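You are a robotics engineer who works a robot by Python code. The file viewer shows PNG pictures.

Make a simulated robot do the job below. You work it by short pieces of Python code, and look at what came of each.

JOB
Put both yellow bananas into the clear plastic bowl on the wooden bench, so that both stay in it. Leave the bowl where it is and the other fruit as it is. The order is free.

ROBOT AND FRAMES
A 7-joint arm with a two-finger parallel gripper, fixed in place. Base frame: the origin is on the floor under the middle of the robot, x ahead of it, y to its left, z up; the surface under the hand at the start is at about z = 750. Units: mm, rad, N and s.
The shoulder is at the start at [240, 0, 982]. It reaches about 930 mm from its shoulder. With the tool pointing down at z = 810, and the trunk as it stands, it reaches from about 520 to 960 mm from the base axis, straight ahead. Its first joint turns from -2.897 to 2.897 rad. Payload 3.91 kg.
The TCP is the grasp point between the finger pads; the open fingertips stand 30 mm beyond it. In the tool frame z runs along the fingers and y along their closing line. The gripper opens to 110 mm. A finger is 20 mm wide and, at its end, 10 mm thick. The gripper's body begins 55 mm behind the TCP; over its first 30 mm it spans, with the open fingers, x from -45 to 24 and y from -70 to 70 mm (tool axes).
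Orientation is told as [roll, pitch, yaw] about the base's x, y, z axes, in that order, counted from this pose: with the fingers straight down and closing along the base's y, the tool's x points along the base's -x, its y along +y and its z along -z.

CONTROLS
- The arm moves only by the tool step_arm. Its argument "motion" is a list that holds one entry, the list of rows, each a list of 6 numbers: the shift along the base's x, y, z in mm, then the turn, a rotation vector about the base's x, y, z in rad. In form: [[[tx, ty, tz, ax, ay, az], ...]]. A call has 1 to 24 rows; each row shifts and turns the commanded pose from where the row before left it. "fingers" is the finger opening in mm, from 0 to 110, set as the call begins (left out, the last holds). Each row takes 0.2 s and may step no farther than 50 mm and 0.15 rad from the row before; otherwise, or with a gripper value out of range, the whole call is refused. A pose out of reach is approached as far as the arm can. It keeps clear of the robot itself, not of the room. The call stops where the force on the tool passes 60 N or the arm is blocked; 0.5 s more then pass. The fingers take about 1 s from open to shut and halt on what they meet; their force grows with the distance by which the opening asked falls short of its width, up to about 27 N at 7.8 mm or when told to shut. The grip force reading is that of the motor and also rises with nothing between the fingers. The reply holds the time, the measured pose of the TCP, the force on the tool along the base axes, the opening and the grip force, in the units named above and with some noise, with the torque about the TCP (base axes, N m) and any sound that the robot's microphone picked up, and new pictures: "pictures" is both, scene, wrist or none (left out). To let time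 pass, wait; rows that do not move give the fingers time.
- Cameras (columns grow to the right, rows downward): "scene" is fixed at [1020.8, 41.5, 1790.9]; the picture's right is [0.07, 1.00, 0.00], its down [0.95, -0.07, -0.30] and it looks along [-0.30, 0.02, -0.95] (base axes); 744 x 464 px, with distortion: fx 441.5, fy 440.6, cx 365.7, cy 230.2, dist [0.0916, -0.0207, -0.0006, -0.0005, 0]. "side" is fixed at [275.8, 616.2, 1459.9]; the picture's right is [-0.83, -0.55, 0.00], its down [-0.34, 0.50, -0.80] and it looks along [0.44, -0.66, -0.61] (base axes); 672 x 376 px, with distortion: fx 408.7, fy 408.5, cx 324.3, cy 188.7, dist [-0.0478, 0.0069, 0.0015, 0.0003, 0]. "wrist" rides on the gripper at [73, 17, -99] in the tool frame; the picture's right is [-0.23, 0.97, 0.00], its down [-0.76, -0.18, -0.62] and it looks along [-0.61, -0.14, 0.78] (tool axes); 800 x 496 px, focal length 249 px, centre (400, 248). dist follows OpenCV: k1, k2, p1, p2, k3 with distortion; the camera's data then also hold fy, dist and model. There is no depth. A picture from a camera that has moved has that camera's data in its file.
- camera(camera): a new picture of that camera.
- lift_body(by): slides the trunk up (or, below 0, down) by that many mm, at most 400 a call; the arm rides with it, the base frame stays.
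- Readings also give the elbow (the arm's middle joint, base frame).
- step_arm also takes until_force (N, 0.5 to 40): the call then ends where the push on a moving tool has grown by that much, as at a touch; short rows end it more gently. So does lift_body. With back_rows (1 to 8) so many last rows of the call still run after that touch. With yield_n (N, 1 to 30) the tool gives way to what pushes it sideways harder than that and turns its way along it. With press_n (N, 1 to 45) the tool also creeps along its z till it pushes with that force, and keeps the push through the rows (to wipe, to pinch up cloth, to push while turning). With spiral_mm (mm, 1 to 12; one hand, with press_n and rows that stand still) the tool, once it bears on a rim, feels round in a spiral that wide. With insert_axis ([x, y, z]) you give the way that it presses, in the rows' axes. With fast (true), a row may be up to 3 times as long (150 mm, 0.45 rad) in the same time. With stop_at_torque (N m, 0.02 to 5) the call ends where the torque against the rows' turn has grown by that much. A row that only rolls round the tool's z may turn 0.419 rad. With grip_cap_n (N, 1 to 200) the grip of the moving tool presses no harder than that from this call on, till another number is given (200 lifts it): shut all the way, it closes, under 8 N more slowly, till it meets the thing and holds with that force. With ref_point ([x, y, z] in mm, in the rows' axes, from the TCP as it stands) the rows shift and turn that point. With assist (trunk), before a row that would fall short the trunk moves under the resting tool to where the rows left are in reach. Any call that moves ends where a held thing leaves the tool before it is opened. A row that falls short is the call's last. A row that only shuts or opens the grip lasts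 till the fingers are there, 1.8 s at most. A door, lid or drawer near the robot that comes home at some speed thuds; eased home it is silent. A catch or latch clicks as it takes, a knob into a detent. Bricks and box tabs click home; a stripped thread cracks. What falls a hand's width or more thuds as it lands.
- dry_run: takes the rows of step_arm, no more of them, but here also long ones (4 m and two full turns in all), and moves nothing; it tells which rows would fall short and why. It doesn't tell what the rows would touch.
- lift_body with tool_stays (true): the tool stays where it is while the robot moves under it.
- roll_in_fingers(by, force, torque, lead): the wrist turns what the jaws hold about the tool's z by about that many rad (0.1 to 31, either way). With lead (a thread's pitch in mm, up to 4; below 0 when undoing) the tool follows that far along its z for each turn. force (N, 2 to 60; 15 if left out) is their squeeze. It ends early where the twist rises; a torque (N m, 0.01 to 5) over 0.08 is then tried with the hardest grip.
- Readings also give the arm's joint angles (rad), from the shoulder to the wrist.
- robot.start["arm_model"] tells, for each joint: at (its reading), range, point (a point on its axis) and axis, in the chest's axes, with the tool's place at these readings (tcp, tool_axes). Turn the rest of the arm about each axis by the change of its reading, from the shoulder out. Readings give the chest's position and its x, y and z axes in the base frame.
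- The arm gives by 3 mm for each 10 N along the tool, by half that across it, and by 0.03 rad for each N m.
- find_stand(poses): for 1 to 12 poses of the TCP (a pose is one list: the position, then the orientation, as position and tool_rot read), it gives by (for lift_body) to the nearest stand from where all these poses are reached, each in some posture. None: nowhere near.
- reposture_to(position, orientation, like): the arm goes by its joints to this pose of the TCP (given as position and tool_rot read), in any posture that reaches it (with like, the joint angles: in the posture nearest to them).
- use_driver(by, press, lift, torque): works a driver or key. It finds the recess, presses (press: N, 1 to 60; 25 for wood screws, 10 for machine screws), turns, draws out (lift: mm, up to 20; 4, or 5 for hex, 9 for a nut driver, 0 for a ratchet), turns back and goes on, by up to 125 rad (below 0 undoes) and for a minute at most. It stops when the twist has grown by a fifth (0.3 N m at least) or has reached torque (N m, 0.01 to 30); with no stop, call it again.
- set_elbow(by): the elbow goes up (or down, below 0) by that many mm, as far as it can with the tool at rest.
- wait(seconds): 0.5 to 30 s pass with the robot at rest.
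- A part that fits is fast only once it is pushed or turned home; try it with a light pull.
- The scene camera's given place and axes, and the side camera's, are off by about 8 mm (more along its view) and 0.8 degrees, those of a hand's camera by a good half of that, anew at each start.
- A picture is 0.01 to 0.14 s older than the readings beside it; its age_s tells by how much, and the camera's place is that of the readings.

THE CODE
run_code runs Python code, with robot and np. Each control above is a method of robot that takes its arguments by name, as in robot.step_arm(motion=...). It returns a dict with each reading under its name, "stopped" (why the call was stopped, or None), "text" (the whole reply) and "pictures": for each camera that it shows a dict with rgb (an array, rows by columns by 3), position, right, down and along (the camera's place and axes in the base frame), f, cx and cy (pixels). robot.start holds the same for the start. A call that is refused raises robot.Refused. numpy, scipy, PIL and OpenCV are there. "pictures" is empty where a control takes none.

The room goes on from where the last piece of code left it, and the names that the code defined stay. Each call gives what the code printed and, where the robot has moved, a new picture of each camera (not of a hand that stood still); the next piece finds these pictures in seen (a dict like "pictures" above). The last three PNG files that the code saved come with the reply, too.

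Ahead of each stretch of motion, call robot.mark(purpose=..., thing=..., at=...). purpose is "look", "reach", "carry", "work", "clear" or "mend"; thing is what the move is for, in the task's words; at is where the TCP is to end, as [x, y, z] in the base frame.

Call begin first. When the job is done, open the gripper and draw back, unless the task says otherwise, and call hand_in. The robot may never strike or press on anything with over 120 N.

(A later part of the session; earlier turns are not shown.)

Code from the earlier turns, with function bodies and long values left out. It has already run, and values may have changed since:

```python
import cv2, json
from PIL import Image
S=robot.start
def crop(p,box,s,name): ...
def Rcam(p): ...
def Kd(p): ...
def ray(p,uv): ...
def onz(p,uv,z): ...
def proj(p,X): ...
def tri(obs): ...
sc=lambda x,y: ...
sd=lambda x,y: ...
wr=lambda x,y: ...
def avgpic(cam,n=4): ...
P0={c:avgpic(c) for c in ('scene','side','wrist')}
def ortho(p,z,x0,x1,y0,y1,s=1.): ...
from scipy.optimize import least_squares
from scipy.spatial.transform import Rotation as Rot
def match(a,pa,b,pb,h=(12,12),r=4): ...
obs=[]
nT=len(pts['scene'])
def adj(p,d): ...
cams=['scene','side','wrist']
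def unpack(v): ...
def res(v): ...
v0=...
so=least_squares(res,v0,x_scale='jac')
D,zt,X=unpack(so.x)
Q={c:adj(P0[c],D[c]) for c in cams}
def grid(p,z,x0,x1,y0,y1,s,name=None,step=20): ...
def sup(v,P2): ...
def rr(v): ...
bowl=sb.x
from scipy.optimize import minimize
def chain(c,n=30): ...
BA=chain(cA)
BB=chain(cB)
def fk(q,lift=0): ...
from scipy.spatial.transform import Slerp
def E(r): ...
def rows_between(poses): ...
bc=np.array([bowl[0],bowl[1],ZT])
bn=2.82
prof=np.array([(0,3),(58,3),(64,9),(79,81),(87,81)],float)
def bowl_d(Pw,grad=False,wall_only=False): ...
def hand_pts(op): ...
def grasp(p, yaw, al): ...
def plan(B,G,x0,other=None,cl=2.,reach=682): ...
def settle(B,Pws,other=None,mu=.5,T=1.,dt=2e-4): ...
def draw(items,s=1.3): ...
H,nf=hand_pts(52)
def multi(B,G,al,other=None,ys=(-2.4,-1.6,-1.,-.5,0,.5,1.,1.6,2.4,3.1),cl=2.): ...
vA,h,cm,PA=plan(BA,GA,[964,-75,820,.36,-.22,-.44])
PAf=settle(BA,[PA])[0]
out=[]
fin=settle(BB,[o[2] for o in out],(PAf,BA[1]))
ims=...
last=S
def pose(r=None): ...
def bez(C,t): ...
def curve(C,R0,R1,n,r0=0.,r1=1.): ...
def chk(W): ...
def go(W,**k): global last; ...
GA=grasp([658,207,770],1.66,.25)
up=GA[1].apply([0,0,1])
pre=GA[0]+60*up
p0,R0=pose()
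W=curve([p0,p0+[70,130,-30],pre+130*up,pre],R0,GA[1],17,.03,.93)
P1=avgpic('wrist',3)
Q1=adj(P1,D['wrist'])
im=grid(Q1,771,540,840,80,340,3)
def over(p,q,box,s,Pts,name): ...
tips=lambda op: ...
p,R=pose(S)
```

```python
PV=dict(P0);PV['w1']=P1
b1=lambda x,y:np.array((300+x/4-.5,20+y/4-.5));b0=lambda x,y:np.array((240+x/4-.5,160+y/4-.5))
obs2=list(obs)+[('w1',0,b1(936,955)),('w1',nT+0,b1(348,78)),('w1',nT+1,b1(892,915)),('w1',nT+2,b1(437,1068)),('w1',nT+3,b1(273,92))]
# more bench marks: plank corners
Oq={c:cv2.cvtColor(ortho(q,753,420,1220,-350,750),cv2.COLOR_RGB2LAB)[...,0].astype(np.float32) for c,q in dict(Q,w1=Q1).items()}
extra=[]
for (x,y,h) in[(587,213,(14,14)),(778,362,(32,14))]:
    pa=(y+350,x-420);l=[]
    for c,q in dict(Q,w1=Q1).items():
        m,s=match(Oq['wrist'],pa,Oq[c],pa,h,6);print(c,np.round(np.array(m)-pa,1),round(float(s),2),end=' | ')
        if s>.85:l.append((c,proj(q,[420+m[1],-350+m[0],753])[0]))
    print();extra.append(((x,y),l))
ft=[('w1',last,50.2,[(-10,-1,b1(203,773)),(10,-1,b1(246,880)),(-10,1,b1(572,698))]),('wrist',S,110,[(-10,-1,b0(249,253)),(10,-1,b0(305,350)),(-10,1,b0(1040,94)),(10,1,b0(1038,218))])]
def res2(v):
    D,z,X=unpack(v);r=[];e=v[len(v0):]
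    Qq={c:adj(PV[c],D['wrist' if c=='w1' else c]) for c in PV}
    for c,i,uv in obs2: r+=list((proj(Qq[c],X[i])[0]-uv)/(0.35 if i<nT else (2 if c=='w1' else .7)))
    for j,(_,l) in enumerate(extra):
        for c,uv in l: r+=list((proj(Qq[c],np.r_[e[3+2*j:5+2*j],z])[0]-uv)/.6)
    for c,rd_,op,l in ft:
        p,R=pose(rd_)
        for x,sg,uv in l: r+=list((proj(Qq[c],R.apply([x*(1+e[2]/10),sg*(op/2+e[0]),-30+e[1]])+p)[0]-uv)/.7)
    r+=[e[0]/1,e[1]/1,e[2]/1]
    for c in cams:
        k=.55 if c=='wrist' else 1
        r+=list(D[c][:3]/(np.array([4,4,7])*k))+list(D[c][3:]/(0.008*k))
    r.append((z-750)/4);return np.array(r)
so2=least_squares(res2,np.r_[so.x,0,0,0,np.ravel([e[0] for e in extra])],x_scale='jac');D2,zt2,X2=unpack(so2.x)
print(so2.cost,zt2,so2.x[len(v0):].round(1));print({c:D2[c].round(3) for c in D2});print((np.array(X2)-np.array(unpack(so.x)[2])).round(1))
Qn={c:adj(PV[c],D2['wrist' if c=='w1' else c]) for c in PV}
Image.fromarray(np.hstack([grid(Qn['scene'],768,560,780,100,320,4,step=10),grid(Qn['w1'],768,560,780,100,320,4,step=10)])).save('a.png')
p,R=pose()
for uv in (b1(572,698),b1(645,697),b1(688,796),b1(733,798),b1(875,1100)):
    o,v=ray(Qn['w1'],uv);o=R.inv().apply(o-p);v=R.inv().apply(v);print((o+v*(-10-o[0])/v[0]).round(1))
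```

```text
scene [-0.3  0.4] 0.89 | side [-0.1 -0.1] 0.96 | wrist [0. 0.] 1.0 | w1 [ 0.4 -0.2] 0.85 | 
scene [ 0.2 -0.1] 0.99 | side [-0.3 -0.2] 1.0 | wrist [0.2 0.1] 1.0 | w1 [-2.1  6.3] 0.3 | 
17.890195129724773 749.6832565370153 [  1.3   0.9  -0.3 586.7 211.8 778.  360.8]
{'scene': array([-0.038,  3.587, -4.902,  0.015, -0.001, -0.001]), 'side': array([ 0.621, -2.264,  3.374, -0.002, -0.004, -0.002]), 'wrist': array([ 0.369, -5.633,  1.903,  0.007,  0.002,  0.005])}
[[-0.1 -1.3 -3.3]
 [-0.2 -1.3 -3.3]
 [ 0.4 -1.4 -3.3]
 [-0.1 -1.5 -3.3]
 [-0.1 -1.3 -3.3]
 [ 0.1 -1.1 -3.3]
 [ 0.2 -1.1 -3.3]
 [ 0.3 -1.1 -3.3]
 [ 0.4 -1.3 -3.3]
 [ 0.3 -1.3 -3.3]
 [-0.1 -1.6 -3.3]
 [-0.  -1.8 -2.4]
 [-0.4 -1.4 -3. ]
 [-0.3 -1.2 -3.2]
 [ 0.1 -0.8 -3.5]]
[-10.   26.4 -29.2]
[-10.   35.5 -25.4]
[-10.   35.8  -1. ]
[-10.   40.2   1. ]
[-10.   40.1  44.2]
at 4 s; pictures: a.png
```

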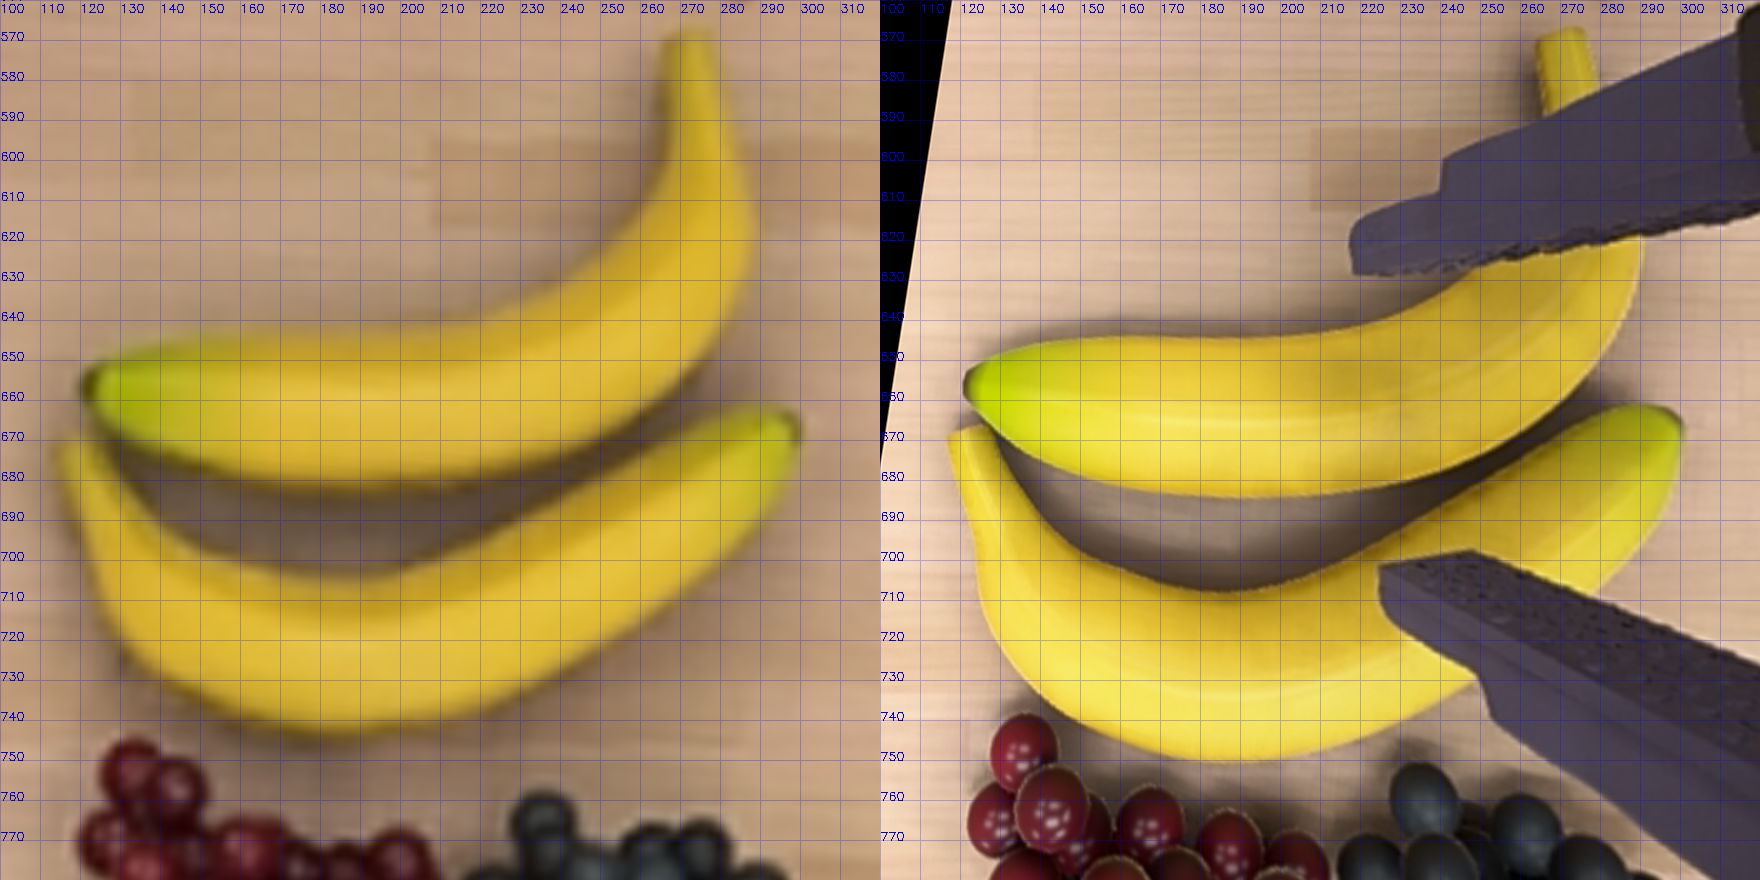

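```python
D=D2;Q={c:Qn[c] for c in cams};ZT=750.
bowl=least_squares(rr,bowl).x;print(bowl.round(2));bc=np.array([bowl[0],bowl[1],ZT]);bth=bowl[3]
def shift(B,d,dr): return (B[0]+d,B[1]+dr,B[2]+d,B[3])
BA=shift(BA,np.array([1.8,-1.,-1.5]),.6);BB=shift(BB,np.array([1.8,-1.,-1.5]),.5)
GA=grasp([661.5,206.5,768.5],1.67,.25)
p0,R0=pose();print(GA[0])
W=curve([p0,GA[0]+30*up,GA[0]],R0,GA[1],6,0,.5)
robot.mark(purpose='reach',thing='the near yellow banana',at=GA[0].round().tolist())
r=go(W)
if not r['stopped'] and np.linalg.norm(r['wrist_force'])<4:
    last=robot.step_arm(motion=[[[0]*6]],fingers=0,grip_cap_n=15);print(last['text'])
```

```text
[968.24 -50.08 832.3    0.39  87.13  87.13   2.82]
[661.09432346 210.5759062  784.54141224]
t: 5.3
position: [660.7, 212.5, 784.8]
tool_rot: [0.0, 0.252, 1.667]
wrist_force: [0.4, 0.2, 0.6]
torque: [0.01, 0.0, -0.01]
grip_width: 50.2
grasp_force: 0.0
joint angles: [-1.485, 1.555, 1.559, 1.841, -1.787, -1.475, -2.014]
elbow: [306.2, 355.8, 976.1]
joints allow a turn about the tool's z of: [5.061, -1.047]
trunk travel left (down, up): [-497.0, 185.0]
chest position: [139.8, 0.9, 983.5]
chest axes: [[1.0, 0.0, 0.0], [0.0, 1.0, 0.0], [0.0, 0.0, 1.0]]
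t: 6.7
position: [661.2, 212.6, 785.2]
tool_rot: [0.003, 0.253, 1.674]
wrist_force: [-0.1, 0.5, 0.2]
mean force: [0.09, -0.03, 0.18]
torque: [-0.01, 0.03, 0.0]
grip_width: 38.1
grasp_force: 13.0
joint angles: [-1.482, 1.557, 1.559, 1.838, -1.789, -1.478, -2.021]
elbow: [305.0, 353.9, 979.2]
joints allow a turn about the tool's z of: [5.061, -1.047]
trunk travel left (down, up): [-497.0, 185.0]
chest position: [139.8, 0.9, 983.5]
chest axes: [[1.0, 0.0, 0.0], [0.0, 1.0, 0.0], [0.0, 0.0, 1.0]]
at 7 s; pictures: scene, wrist, side
```

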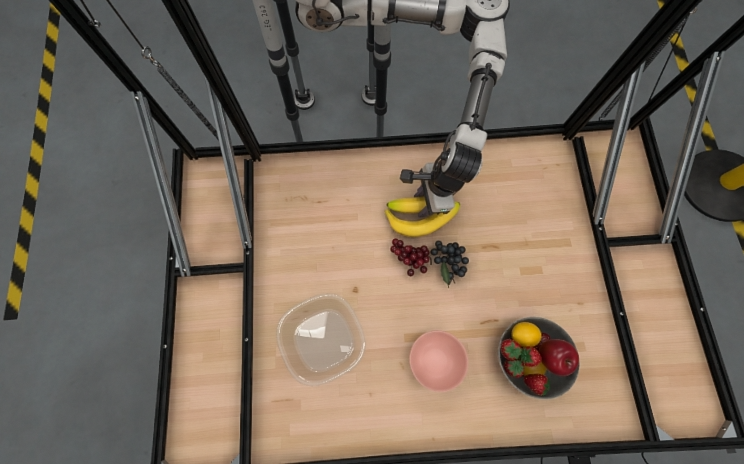

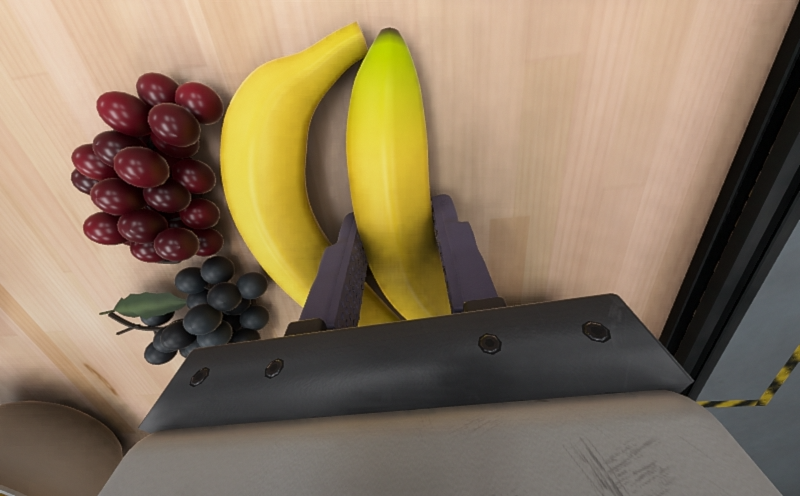

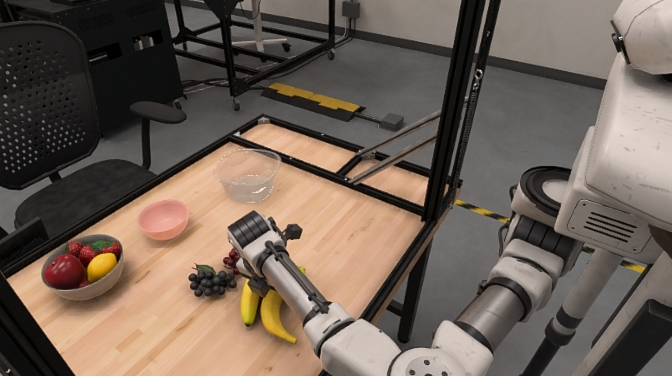

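```python
GA=pose();Pg=avgpic('wrist',2);Qg=adj(Pg,D['wrist'])
def hand_pts(op):
    L=[]
    for sgn in(-1,1):
        for z in (-29,-20,-10,0,12,25,40,54):
            for x in(-10,10):
                for y in(op/2+1,op/2+(11 if z<0 else 16)): L.append((x,sgn*y,z))
    nf=len(L)
    for y in np.linspace(-68,68,9):
        for x in(-24,0,26): L.append((x,y,55))
    for y in(-22,0,22): L.append((45,y,55))
    for dx in(-25,0,20):
        for dy in(-25,25): L.append((-78+dx,17+dy,80))
    return np.array(L,float),nf
H,nf=hand_pts(54)
def overB(p,q,items,name,box=None,s=2):
    box=box or (0,0,p['rgb'].shape[1],p['rgb'].shape[0])
    im=np.array(Image.fromarray(p['rgb']).crop(box).resize(((box[2]-box[0])*s,(box[3]-box[1])*s),Image.LANCZOS))
    rng=np.random.default_rng(0);U=rng.normal(size=(500,3));U/=np.linalg.norm(U,axis=1)[:,None]
    for Pw,r,col in items:
        m=np.zeros(im.shape[:2],np.uint8)
        for c,ri in zip(Pw,r):
            if (c-q['position'])@q['along']<ri+5: continue
            uv=((proj(q,c+ri*U)+.5-box[:2])*s).astype(np.int32);cv2.fillConvexPoly(m,cv2.convexHull(uv),255)
        cv2.drawContours(im,cv2.findContours(m,cv2.RETR_LIST,cv2.CHAIN_APPROX_NONE)[0],-1,col,1)
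    Image.fromarray(im).save(name)
overB(Pg,Qg,[(BA[0],BA[1],(255,0,0)),(BB[0],BB[1],(0,0,255))],'b.png',(180,0,560,350),3)
vA,h,cm,PA=plan(BA,GA,[964,-75,820,.36,-.22,-.44],cl=2.5);print(vA.round(3),h,cm)
PAf=settle(BA,[PA])[0];print(BA[3]@PAf-bc)
print('banana gaps',(bowl_d(PA)-BA[1]).round(0));Hw=E(vA[3:]).apply(H)+vA[:3];print(bowl_d(Hw)[:nf].min(),bowl_d(Hw)[nf:].round(0))
Image.fromarray(draw([(PA,BA[1],(220,180,0)),(PAf,BA[1],(0,150,0)),(Hw,np.ones(len(H))*1.5,(0,0,255))],2)).save('a.png')
locA=GA[1].inv().apply(BA[0]-GA[0])
preA=vA[:3]+[-3,3,55]
p0,R0=pose()
W=curve([p0,p0+[-8,0,170],preA+[-60,50,140],preA+[0,0,100],preA],R0,E(vA[3:]),24,.08,.9)
chk(W)
for p,R in W:
    Pw=R.apply(locA)+p;print(p.round(0),(np.abs(bowl_d(Pw))-BA[1]).min().round(0),(Pw[:,2]-BA[1]).min().round(0),(np.linalg.norm(Pw[:,None]-BB[0],axis=-1)-BB[1]-BA[1][:,None]).min().round(0),np.linalg.norm(p+R.apply([0,0,205])-[240,0,983]).round())
```

```text
[964.973 -74.948 814.198   0.392  -0.242  -0.418] 55.813334132969544 -3.327009214171284e-05
[ 13.6971337  -17.83006384  47.43406363]
banana gaps [ 2.  3.  3.  3.  5.  7. 10. 12. 15. 18. 21. 25. 28. 24. 20. 17. 14. 11.  8.  6.  4.  3.  3.  5.  7. 10. 12. 14. 17. 20.]
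6.776705720076669 [15. 13. 20.  8. 14. 20. 15. 22. 27. 26. 35. 37. 38. 50. 50. 50. 64. 64. 61. 78. 77. 67. 87. 87. 66. 82. 85. 35. 48. 62. 45. 49. 38. 52. 38. 58.]
rows 24 26.3 0.125
every row is in reach
[661. 213. 785.] 236.0 748.0 4.0 493.0
[661. 213. 790.] 235.0 753.0 5.0 493.0
[661. 212. 803.] 232.0 766.0 10.0 493.0
[665. 208. 824.] 224.0 787.0 21.0 495.0
[672. 200. 848.] 218.0 810.0 36.0 499.0
[683. 188. 869.] 212.0 829.0 52.0 505.0
[697. 175. 887.] 203.0 845.0 66.0 513.0
[712. 160. 903.] 194.0 859.0 79.0 522.0
[728. 145. 916.] 182.0 870.0 93.0 531.0
[745. 128. 928.] 170.0 879.0 107.0 542.0
[763. 112. 938.] 156.0 886.0 122.0 553.0
[781.  95. 946.] 143.0 892.0 135.0 565.0
[799.  77. 953.] 130.0 897.0 147.0 577.0
[818.  60. 958.] 117.0 901.0 159.0 589.0
[837.  42. 962.] 107.0 903.0 170.0 601.0
[856.  24. 964.] 97.0 904.0 181.0 613.0
[875.   6. 964.] 87.0 904.0 193.0 625.0
[895. -12. 962.] 77.0 901.0 206.0 636.0
[914. -29. 956.] 67.0 896.0 219.0 647.0
[932. -45. 946.] 55.0 886.0 231.0 655.0
[947. -59. 930.] 41.0 871.0 240.0 660.0
[957. -68. 908.] 24.0 849.0 244.0 664.0
[961. -71. 887.] 13.0 828.0 242.0 666.0
[962. -72. 874.] 11.0 815.0 240.0 665.0
[962. -72. 869.] 10.0 811.0 239.0 664.0
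at 7 s; pictures: scene, wrist, side, b.png, a.png
```

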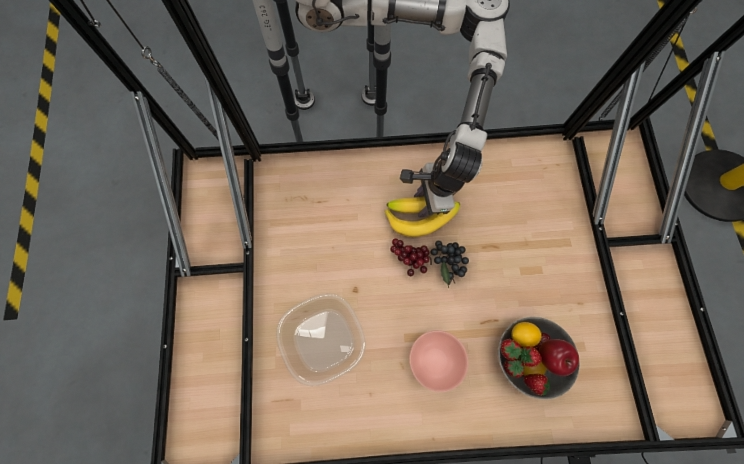

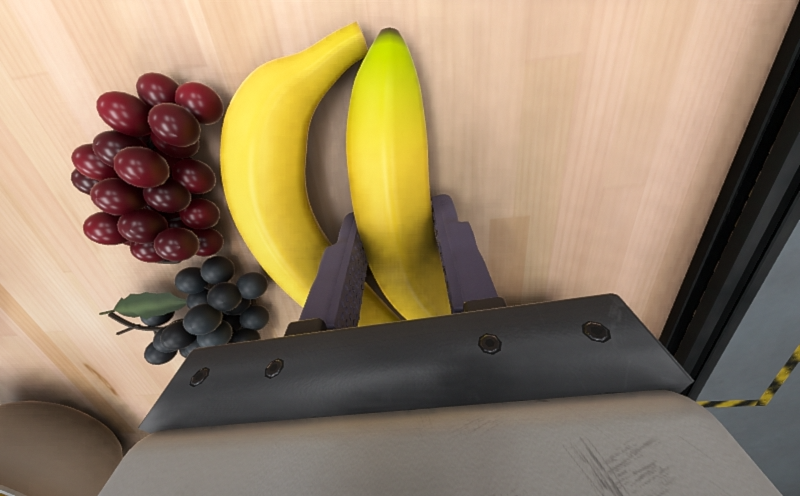

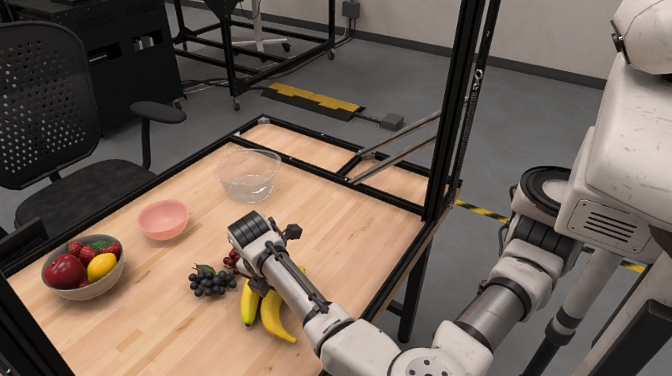

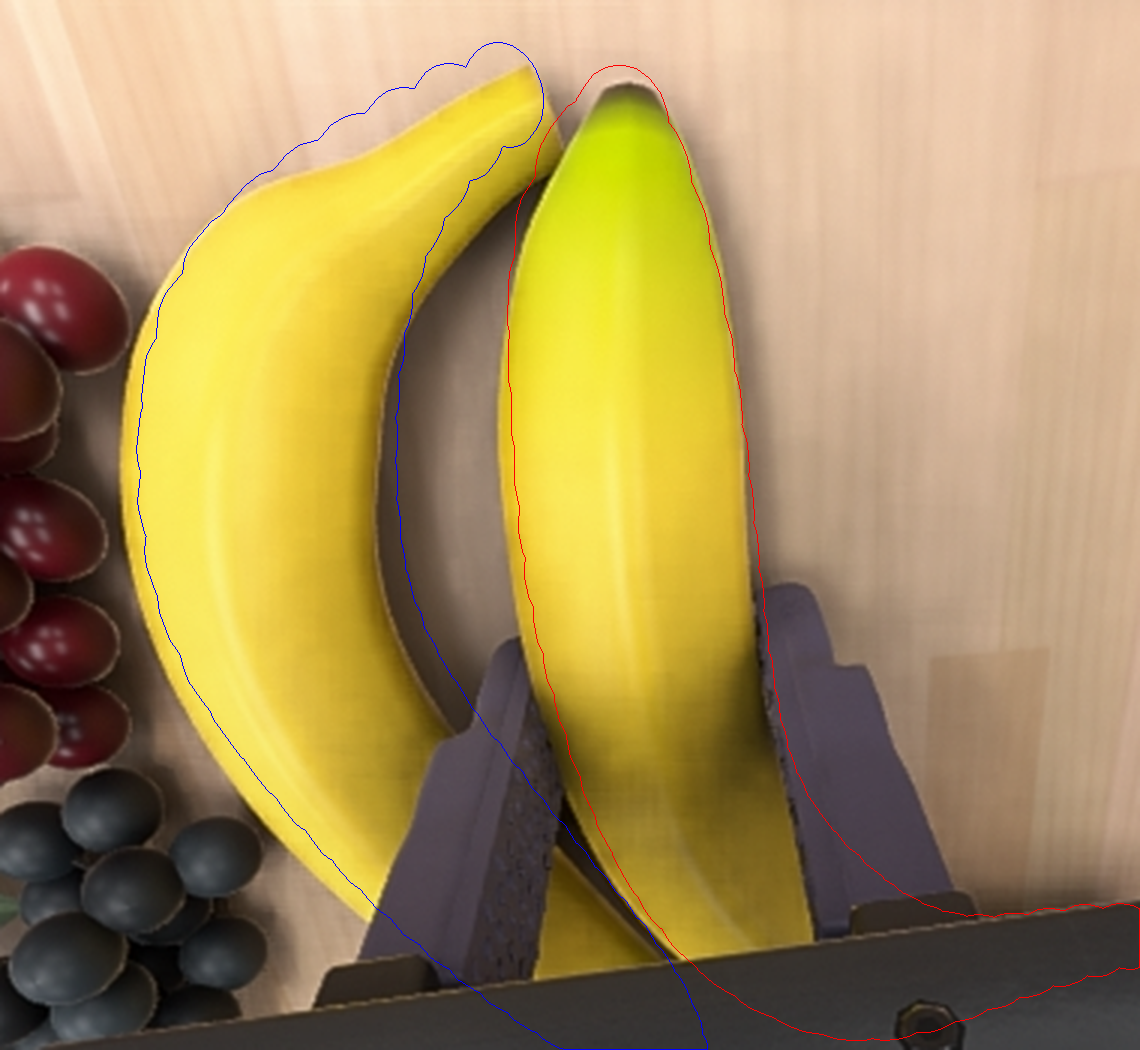

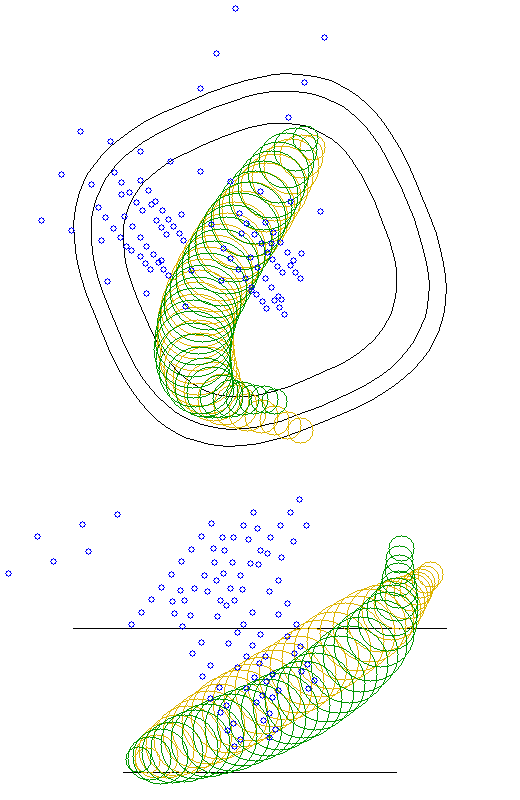

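```python
def plan(B,G,x0,other=None,cl=2.,reach=682,bcl=13,op=54):
    loc=G[1].inv().apply(B[0]-G[0]);H,nf=hand_pts(op)
    def st(v): R=E(v[3:]/100);return R,R.apply(loc)+v[:3]
    def con(v):
        R,Pw=st(v);Hw=R.apply(H)+v[:3];wc=v[:3]+R.apply([0,0,205])
        c=[bowl_d(Pw)-B[1]-cl,bowl_d(Hw[:nf])-7,bowl_d(Hw[nf:])-bcl,[reach-np.linalg.norm(wc-[240,0,983])]]
        if other is not None:
            c+=[(np.linalg.norm(Pw[:,None]-other[0],axis=-1)-other[1]).min(1)-B[1]-1,(np.linalg.norm(Hw[:,None]-other[0],axis=-1)-other[1]).min(1)-4]
        return np.concatenate(c)
    o=minimize(lambda v:B[3]@st(v)[1][:,2]-ZT,np.r_[x0[:3],np.array(x0[3:])*100],constraints={'type':'ineq','fun':con},method='SLSQP',options={'maxiter':150,'ftol':1e-3})
    return np.r_[o.x[:3],o.x[3:]/100],o.fun,con(o.x).min(),st(o.x)[1]
vA,h,cm,PA=plan(BA,GA,vA,cl=2.5);print(vA.round(3),h,cm)
preA=vA[:3]+[2,1,55]
p0,R0=pose()
W=curve([p0,p0+[-8,0,150],preA+[-60,50,100],preA+[0,0,85],preA],R0,E(vA[3:]),22,.07,.93)
cl=min((np.abs(bowl_d(R.apply(locA)+p))-BA[1]).min() for p,R in W);print('clear',cl)
if chk(W) and cl>9 and cm>-.1 and h<60:
    robot.mark(purpose='carry',thing='the first yellow banana, into the clear plastic bowl',at=vA[:3].round().tolist())
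    go(W)
```

```text
[964.556 -75.059 815.373   0.331  -0.243  -0.416] 56.14603343935903 -6.983591238807207e-05
clear 14.964640037375265
rows 22 27.7 0.131
every row is in reach
t: 11.4
position: [967.3, -73.7, 870.0]
tool_rot: [0.335, -0.243, -0.418]
wrist_force: [-0.2, -0.1, -0.8]
torque: [0.0, 0.03, -0.01]
grip_width: 38.1
grasp_force: 13.5
joint angles: [-0.305, 1.749, 1.667, 0.96, -1.389, -1.445, -0.291]
elbow: [588.3, 73.9, 1042.8]
joints allow a turn about the tool's z of: [3.142, -2.793]
trunk travel left (down, up): [-497.0, 185.0]
chest position: [139.9, 0.9, 982.8]
chest axes: [[1.0, 0.0, -0.0001], [0.0, 1.0, 0.0], [0.0001, 0.0, 1.0]]
at 11 s; pictures: scene, wrist, side
```

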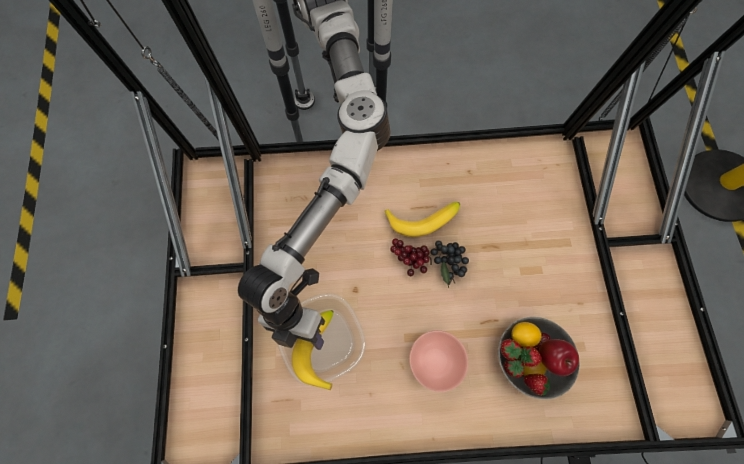

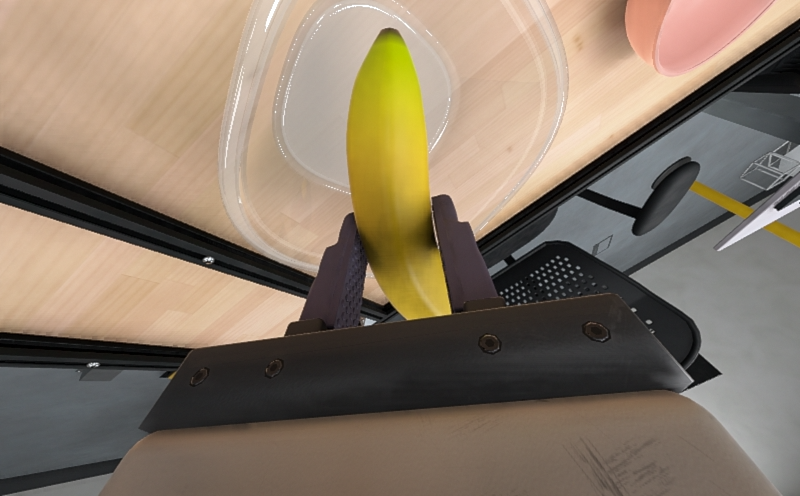

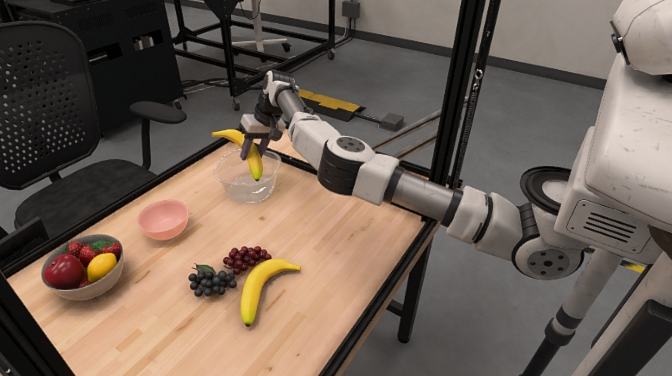

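```python
def ring(rho,h,n=120):
    t=np.linspace(0,2*np.pi,n);k=(np.abs(np.cos(t))**bn+np.abs(np.sin(t))**bn)**(-1/bn)
    return E([0,0,bth]).apply(np.c_[rho*k*np.cos(t),rho*k*np.sin(t),t*0+h])+bc
def show(p,q,items,name,box,s):
    overB(p,q,items,name,box,s);im=np.array(Image.open(name))
    for rho,h in prof[1:]:
        Wp=ring(rho,h);Wp=Wp[(Wp-q['position'])@q['along']>10]
        for u in proj(q,Wp): cv2.circle(im,tuple(int(a) for a in (u+.5-box[:2])*s),1,(0,0,255),-1)
    Image.fromarray(im).save(name)
P2={c:avgpic(c,2) for c in cams};Q2={c:adj(P2[c],D[c]) for c in cams}
p,R=pose();it=[(R.apply(locA)+p,BA[1],(255,0,0))]
show(P2['wrist'],Q2['wrist'],it,'a.png',(190,0,600,330),3)
show(P2['scene'],Q2['scene'],it,'b.png',(250,275,380,405),7)
show(P2['side'],Q2['side'],it,'c.png',(195,100,305,215),8)
```

```text
at 11 s; pictures: a.png, b.png, c.png
```

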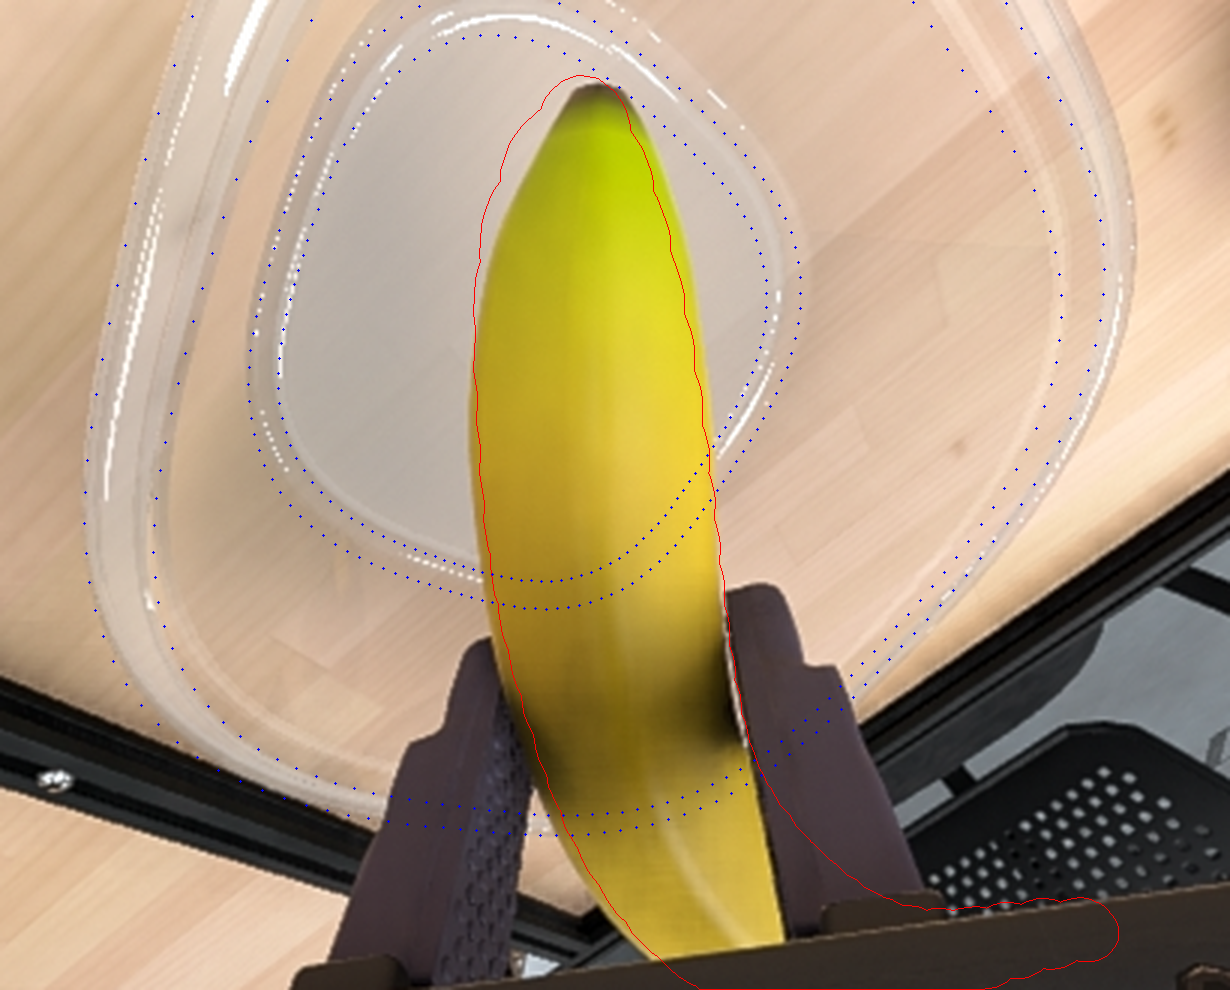

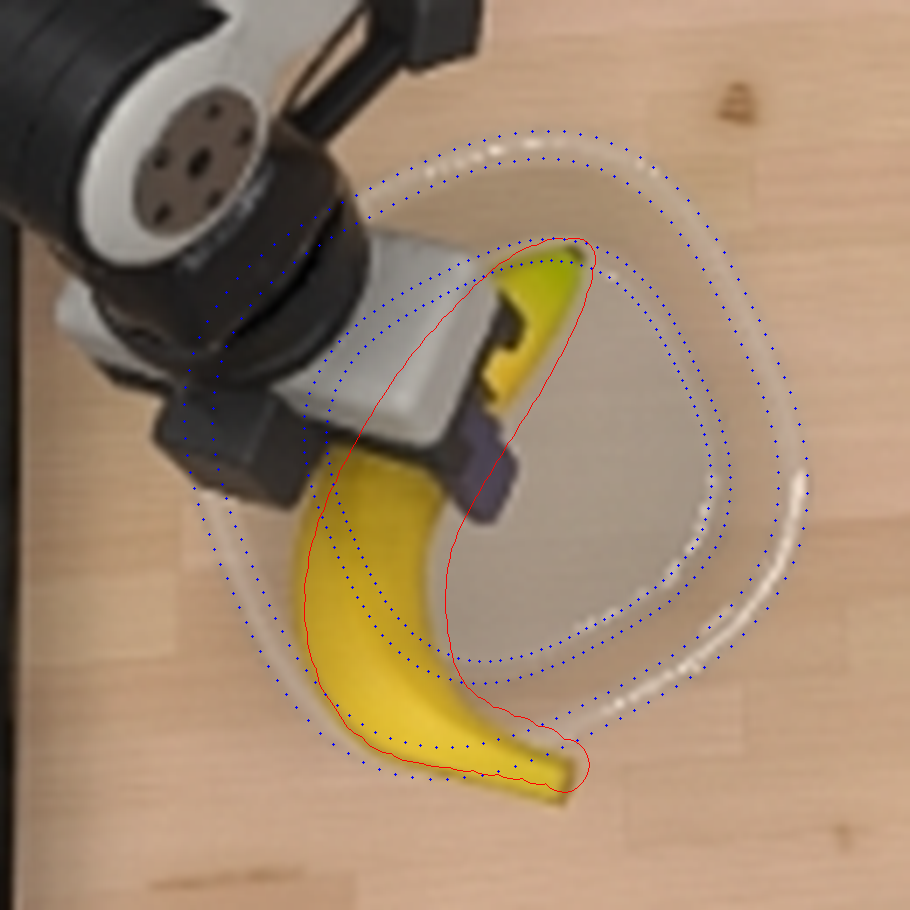

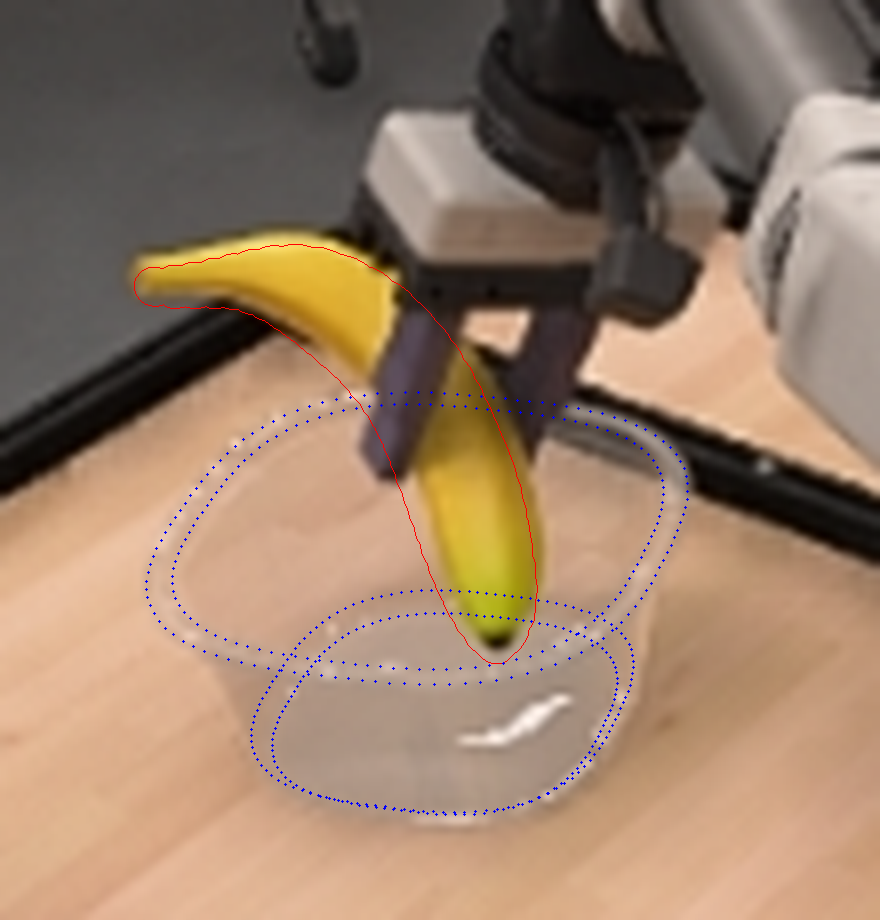

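```python
p0,R0=pose();tg=vA[:3]+[-3,3,-8]
W=curve([p0,tg+[0,0,35],tg],R0,E(vA[3:]),14)
robot.mark(purpose='carry',thing='the first yellow banana, into the clear plastic bowl',at=tg.round().tolist())
go(W,until_force=1.5)
P2={c:avgpic(c,2) for c in cams};Q2={c:adj(P2[c],D[c]) for c in cams}
p,R=pose();it=[(R.apply(locA)+p,BA[1],(255,0,0))]
show(P2['wrist'],Q2['wrist'],it,'a.png',(100,0,700,330),2)
show(P2['scene'],Q2['scene'],it,'b.png',(250,275,380,405),7)
show(P2['side'],Q2['side'],it,'c.png',(195,100,305,215),8)
```

```text
t: 14.8
position: [961.1, -73.9, 806.6]
tool_rot: [0.334, -0.245, -0.419]
wrist_force: [0.2, 0.3, 0.5]
torque: [-0.01, 0.01, 0.02]
grip_width: 37.0
grasp_force: 13.7
joint angles: [-0.335, 1.672, 1.71, 1.037, -1.335, -1.375, -0.363]
elbow: [588.0, 82.6, 1011.6]
joints allow a turn about the tool's z of: [3.316, -2.618]
trunk travel left (down, up): [-497.0, 185.0]
chest position: [139.8, 0.9, 982.6]
chest axes: [[1.0, 0.0, 0.0], [0.0, 1.0, 0.0], [0.0, 0.0, 1.0]]
at 15 s; pictures: scene, wrist, side, a.png, b.png, c.png
```

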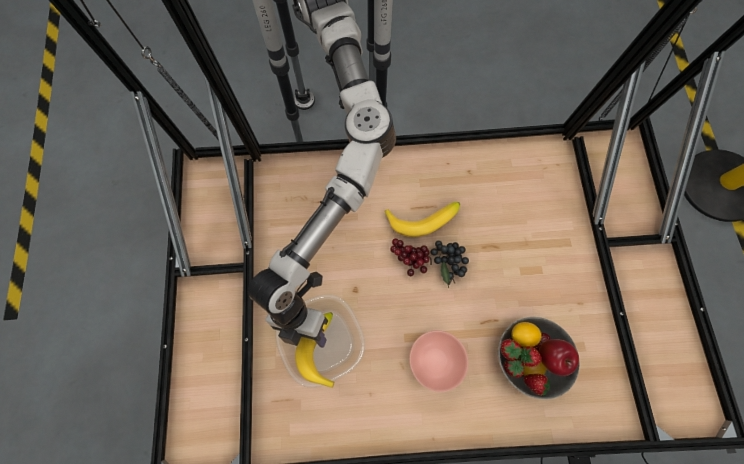

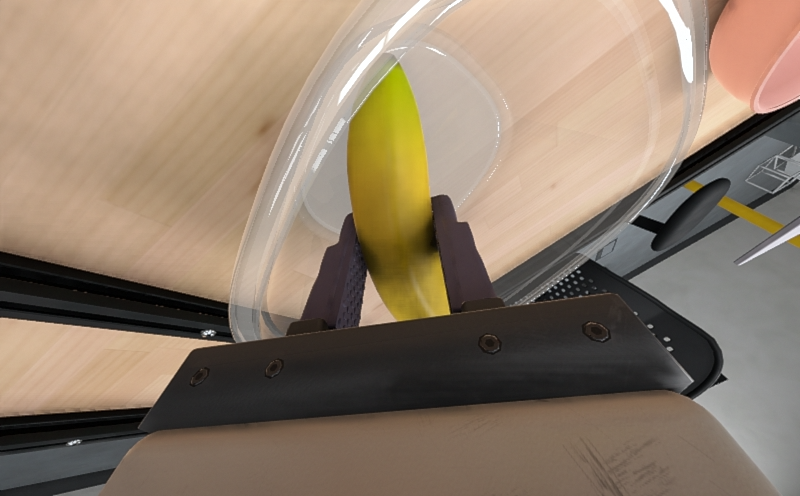

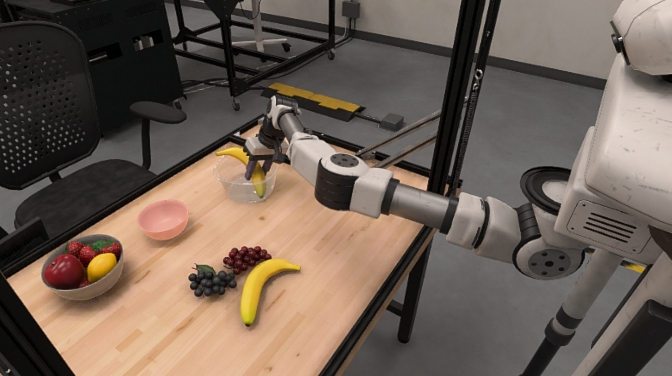

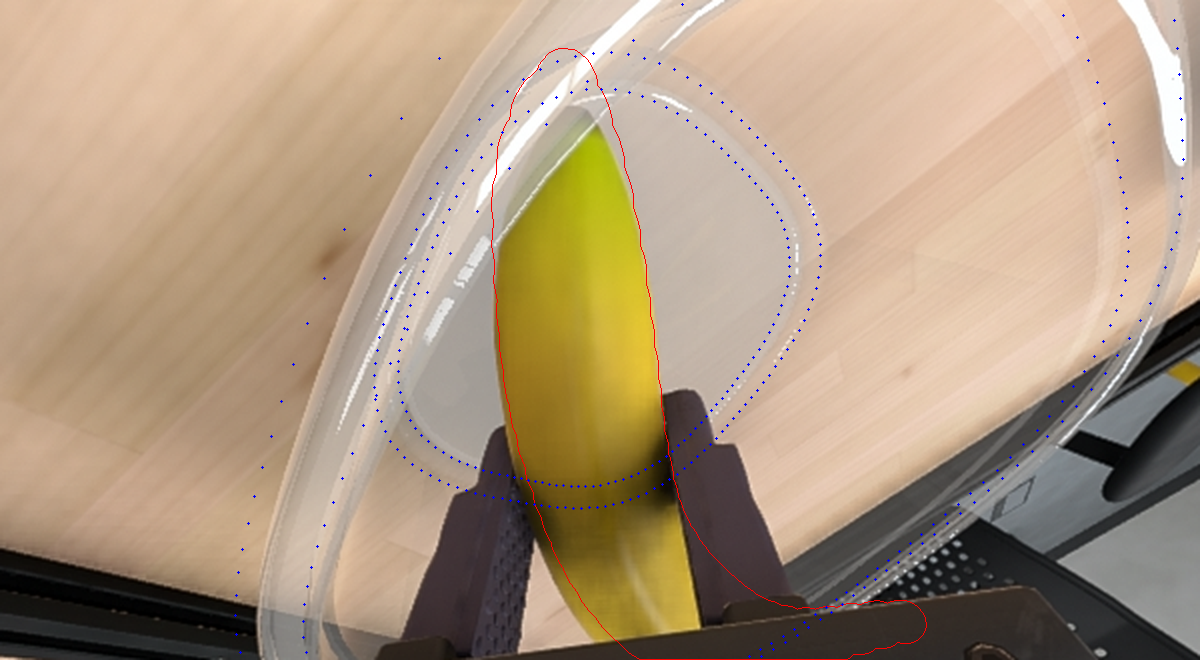

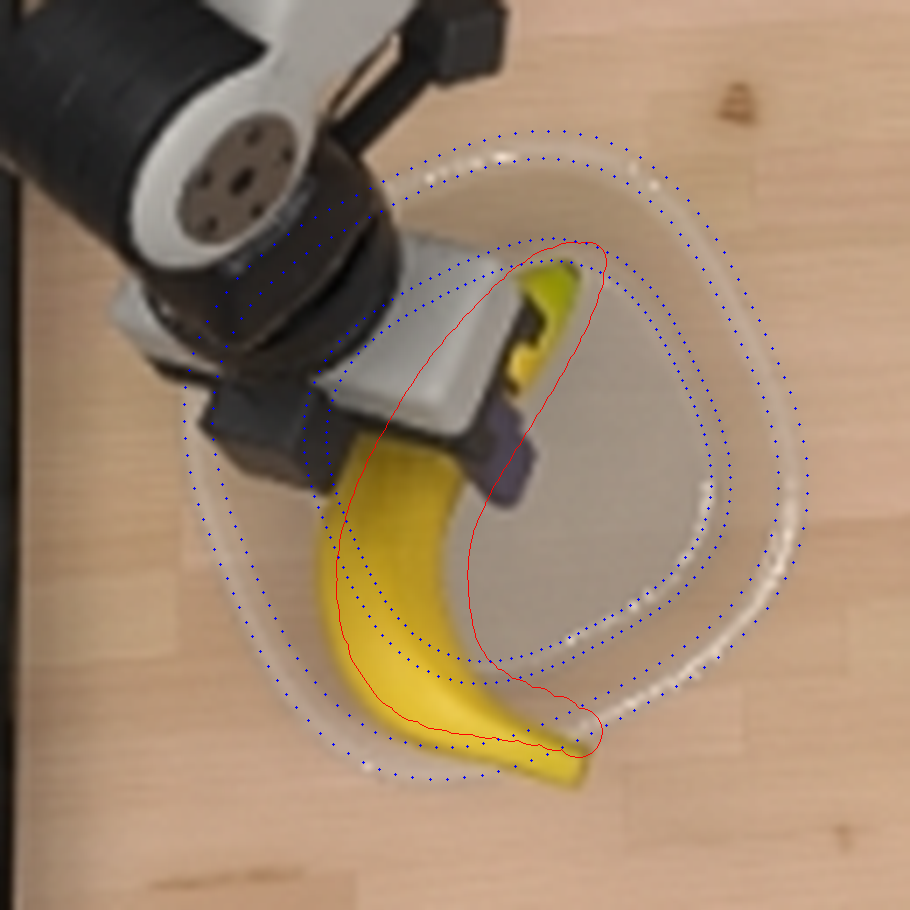

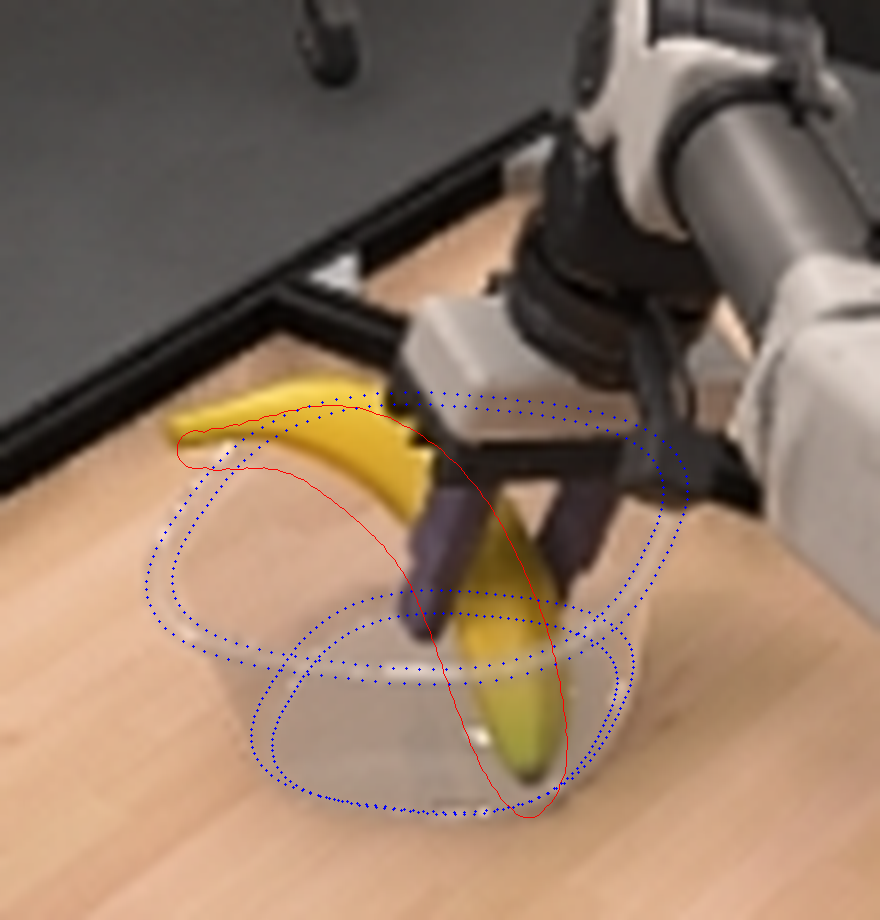

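```python
p0,R0=pose();up=R0.apply([0,0,1])
robot.mark(purpose='clear',thing='the first yellow banana',at=(p0+95*up).round().tolist())
last=robot.step_arm(motion=[[list(1.5*up)+[0,0,0]]*3+[[0]*6]],fingers=58);print(last['text'])
def look(it=(),n=2):
    global P2,Q2
    P2={c:avgpic(c,n) for c in cams};Q2={c:adj(P2[c],D[c]) for c in cams}
    show(P2['wrist'],Q2['wrist'],it,'a.png',(100,0,700,330),2)
    show(P2['scene'],Q2['scene'],it,'b.png',(250,275,380,405),7)
    show(P2['side'],Q2['side'],it,'c.png',(195,100,305,215),8)
look()
```

```text
t: 15.7
position: [960.0, -73.3, 811.0]
tool_rot: [0.336, -0.245, -0.419]
wrist_force: [-0.2, 0.1, -0.6]
torque: [0.02, 0.01, 0.0]
grip_width: 57.8
grasp_force: 0.1
joint angles: [-0.339, 1.677, 1.703, 1.044, -1.337, -1.384, -0.365]
elbow: [591.2, 87.2, 1015.9]
joints allow a turn about the tool's z of: [3.316, -2.618]
trunk travel left (down, up): [-497.0, 185.0]
chest position: [139.8, 0.9, 982.6]
chest axes: [[1.0, 0.0, 0.0001], [0.0, 1.0, 0.0], [-0.0001, 0.0, 1.0]]
at 16 s; pictures: scene, wrist, side, a.png, b.png, c.png
```

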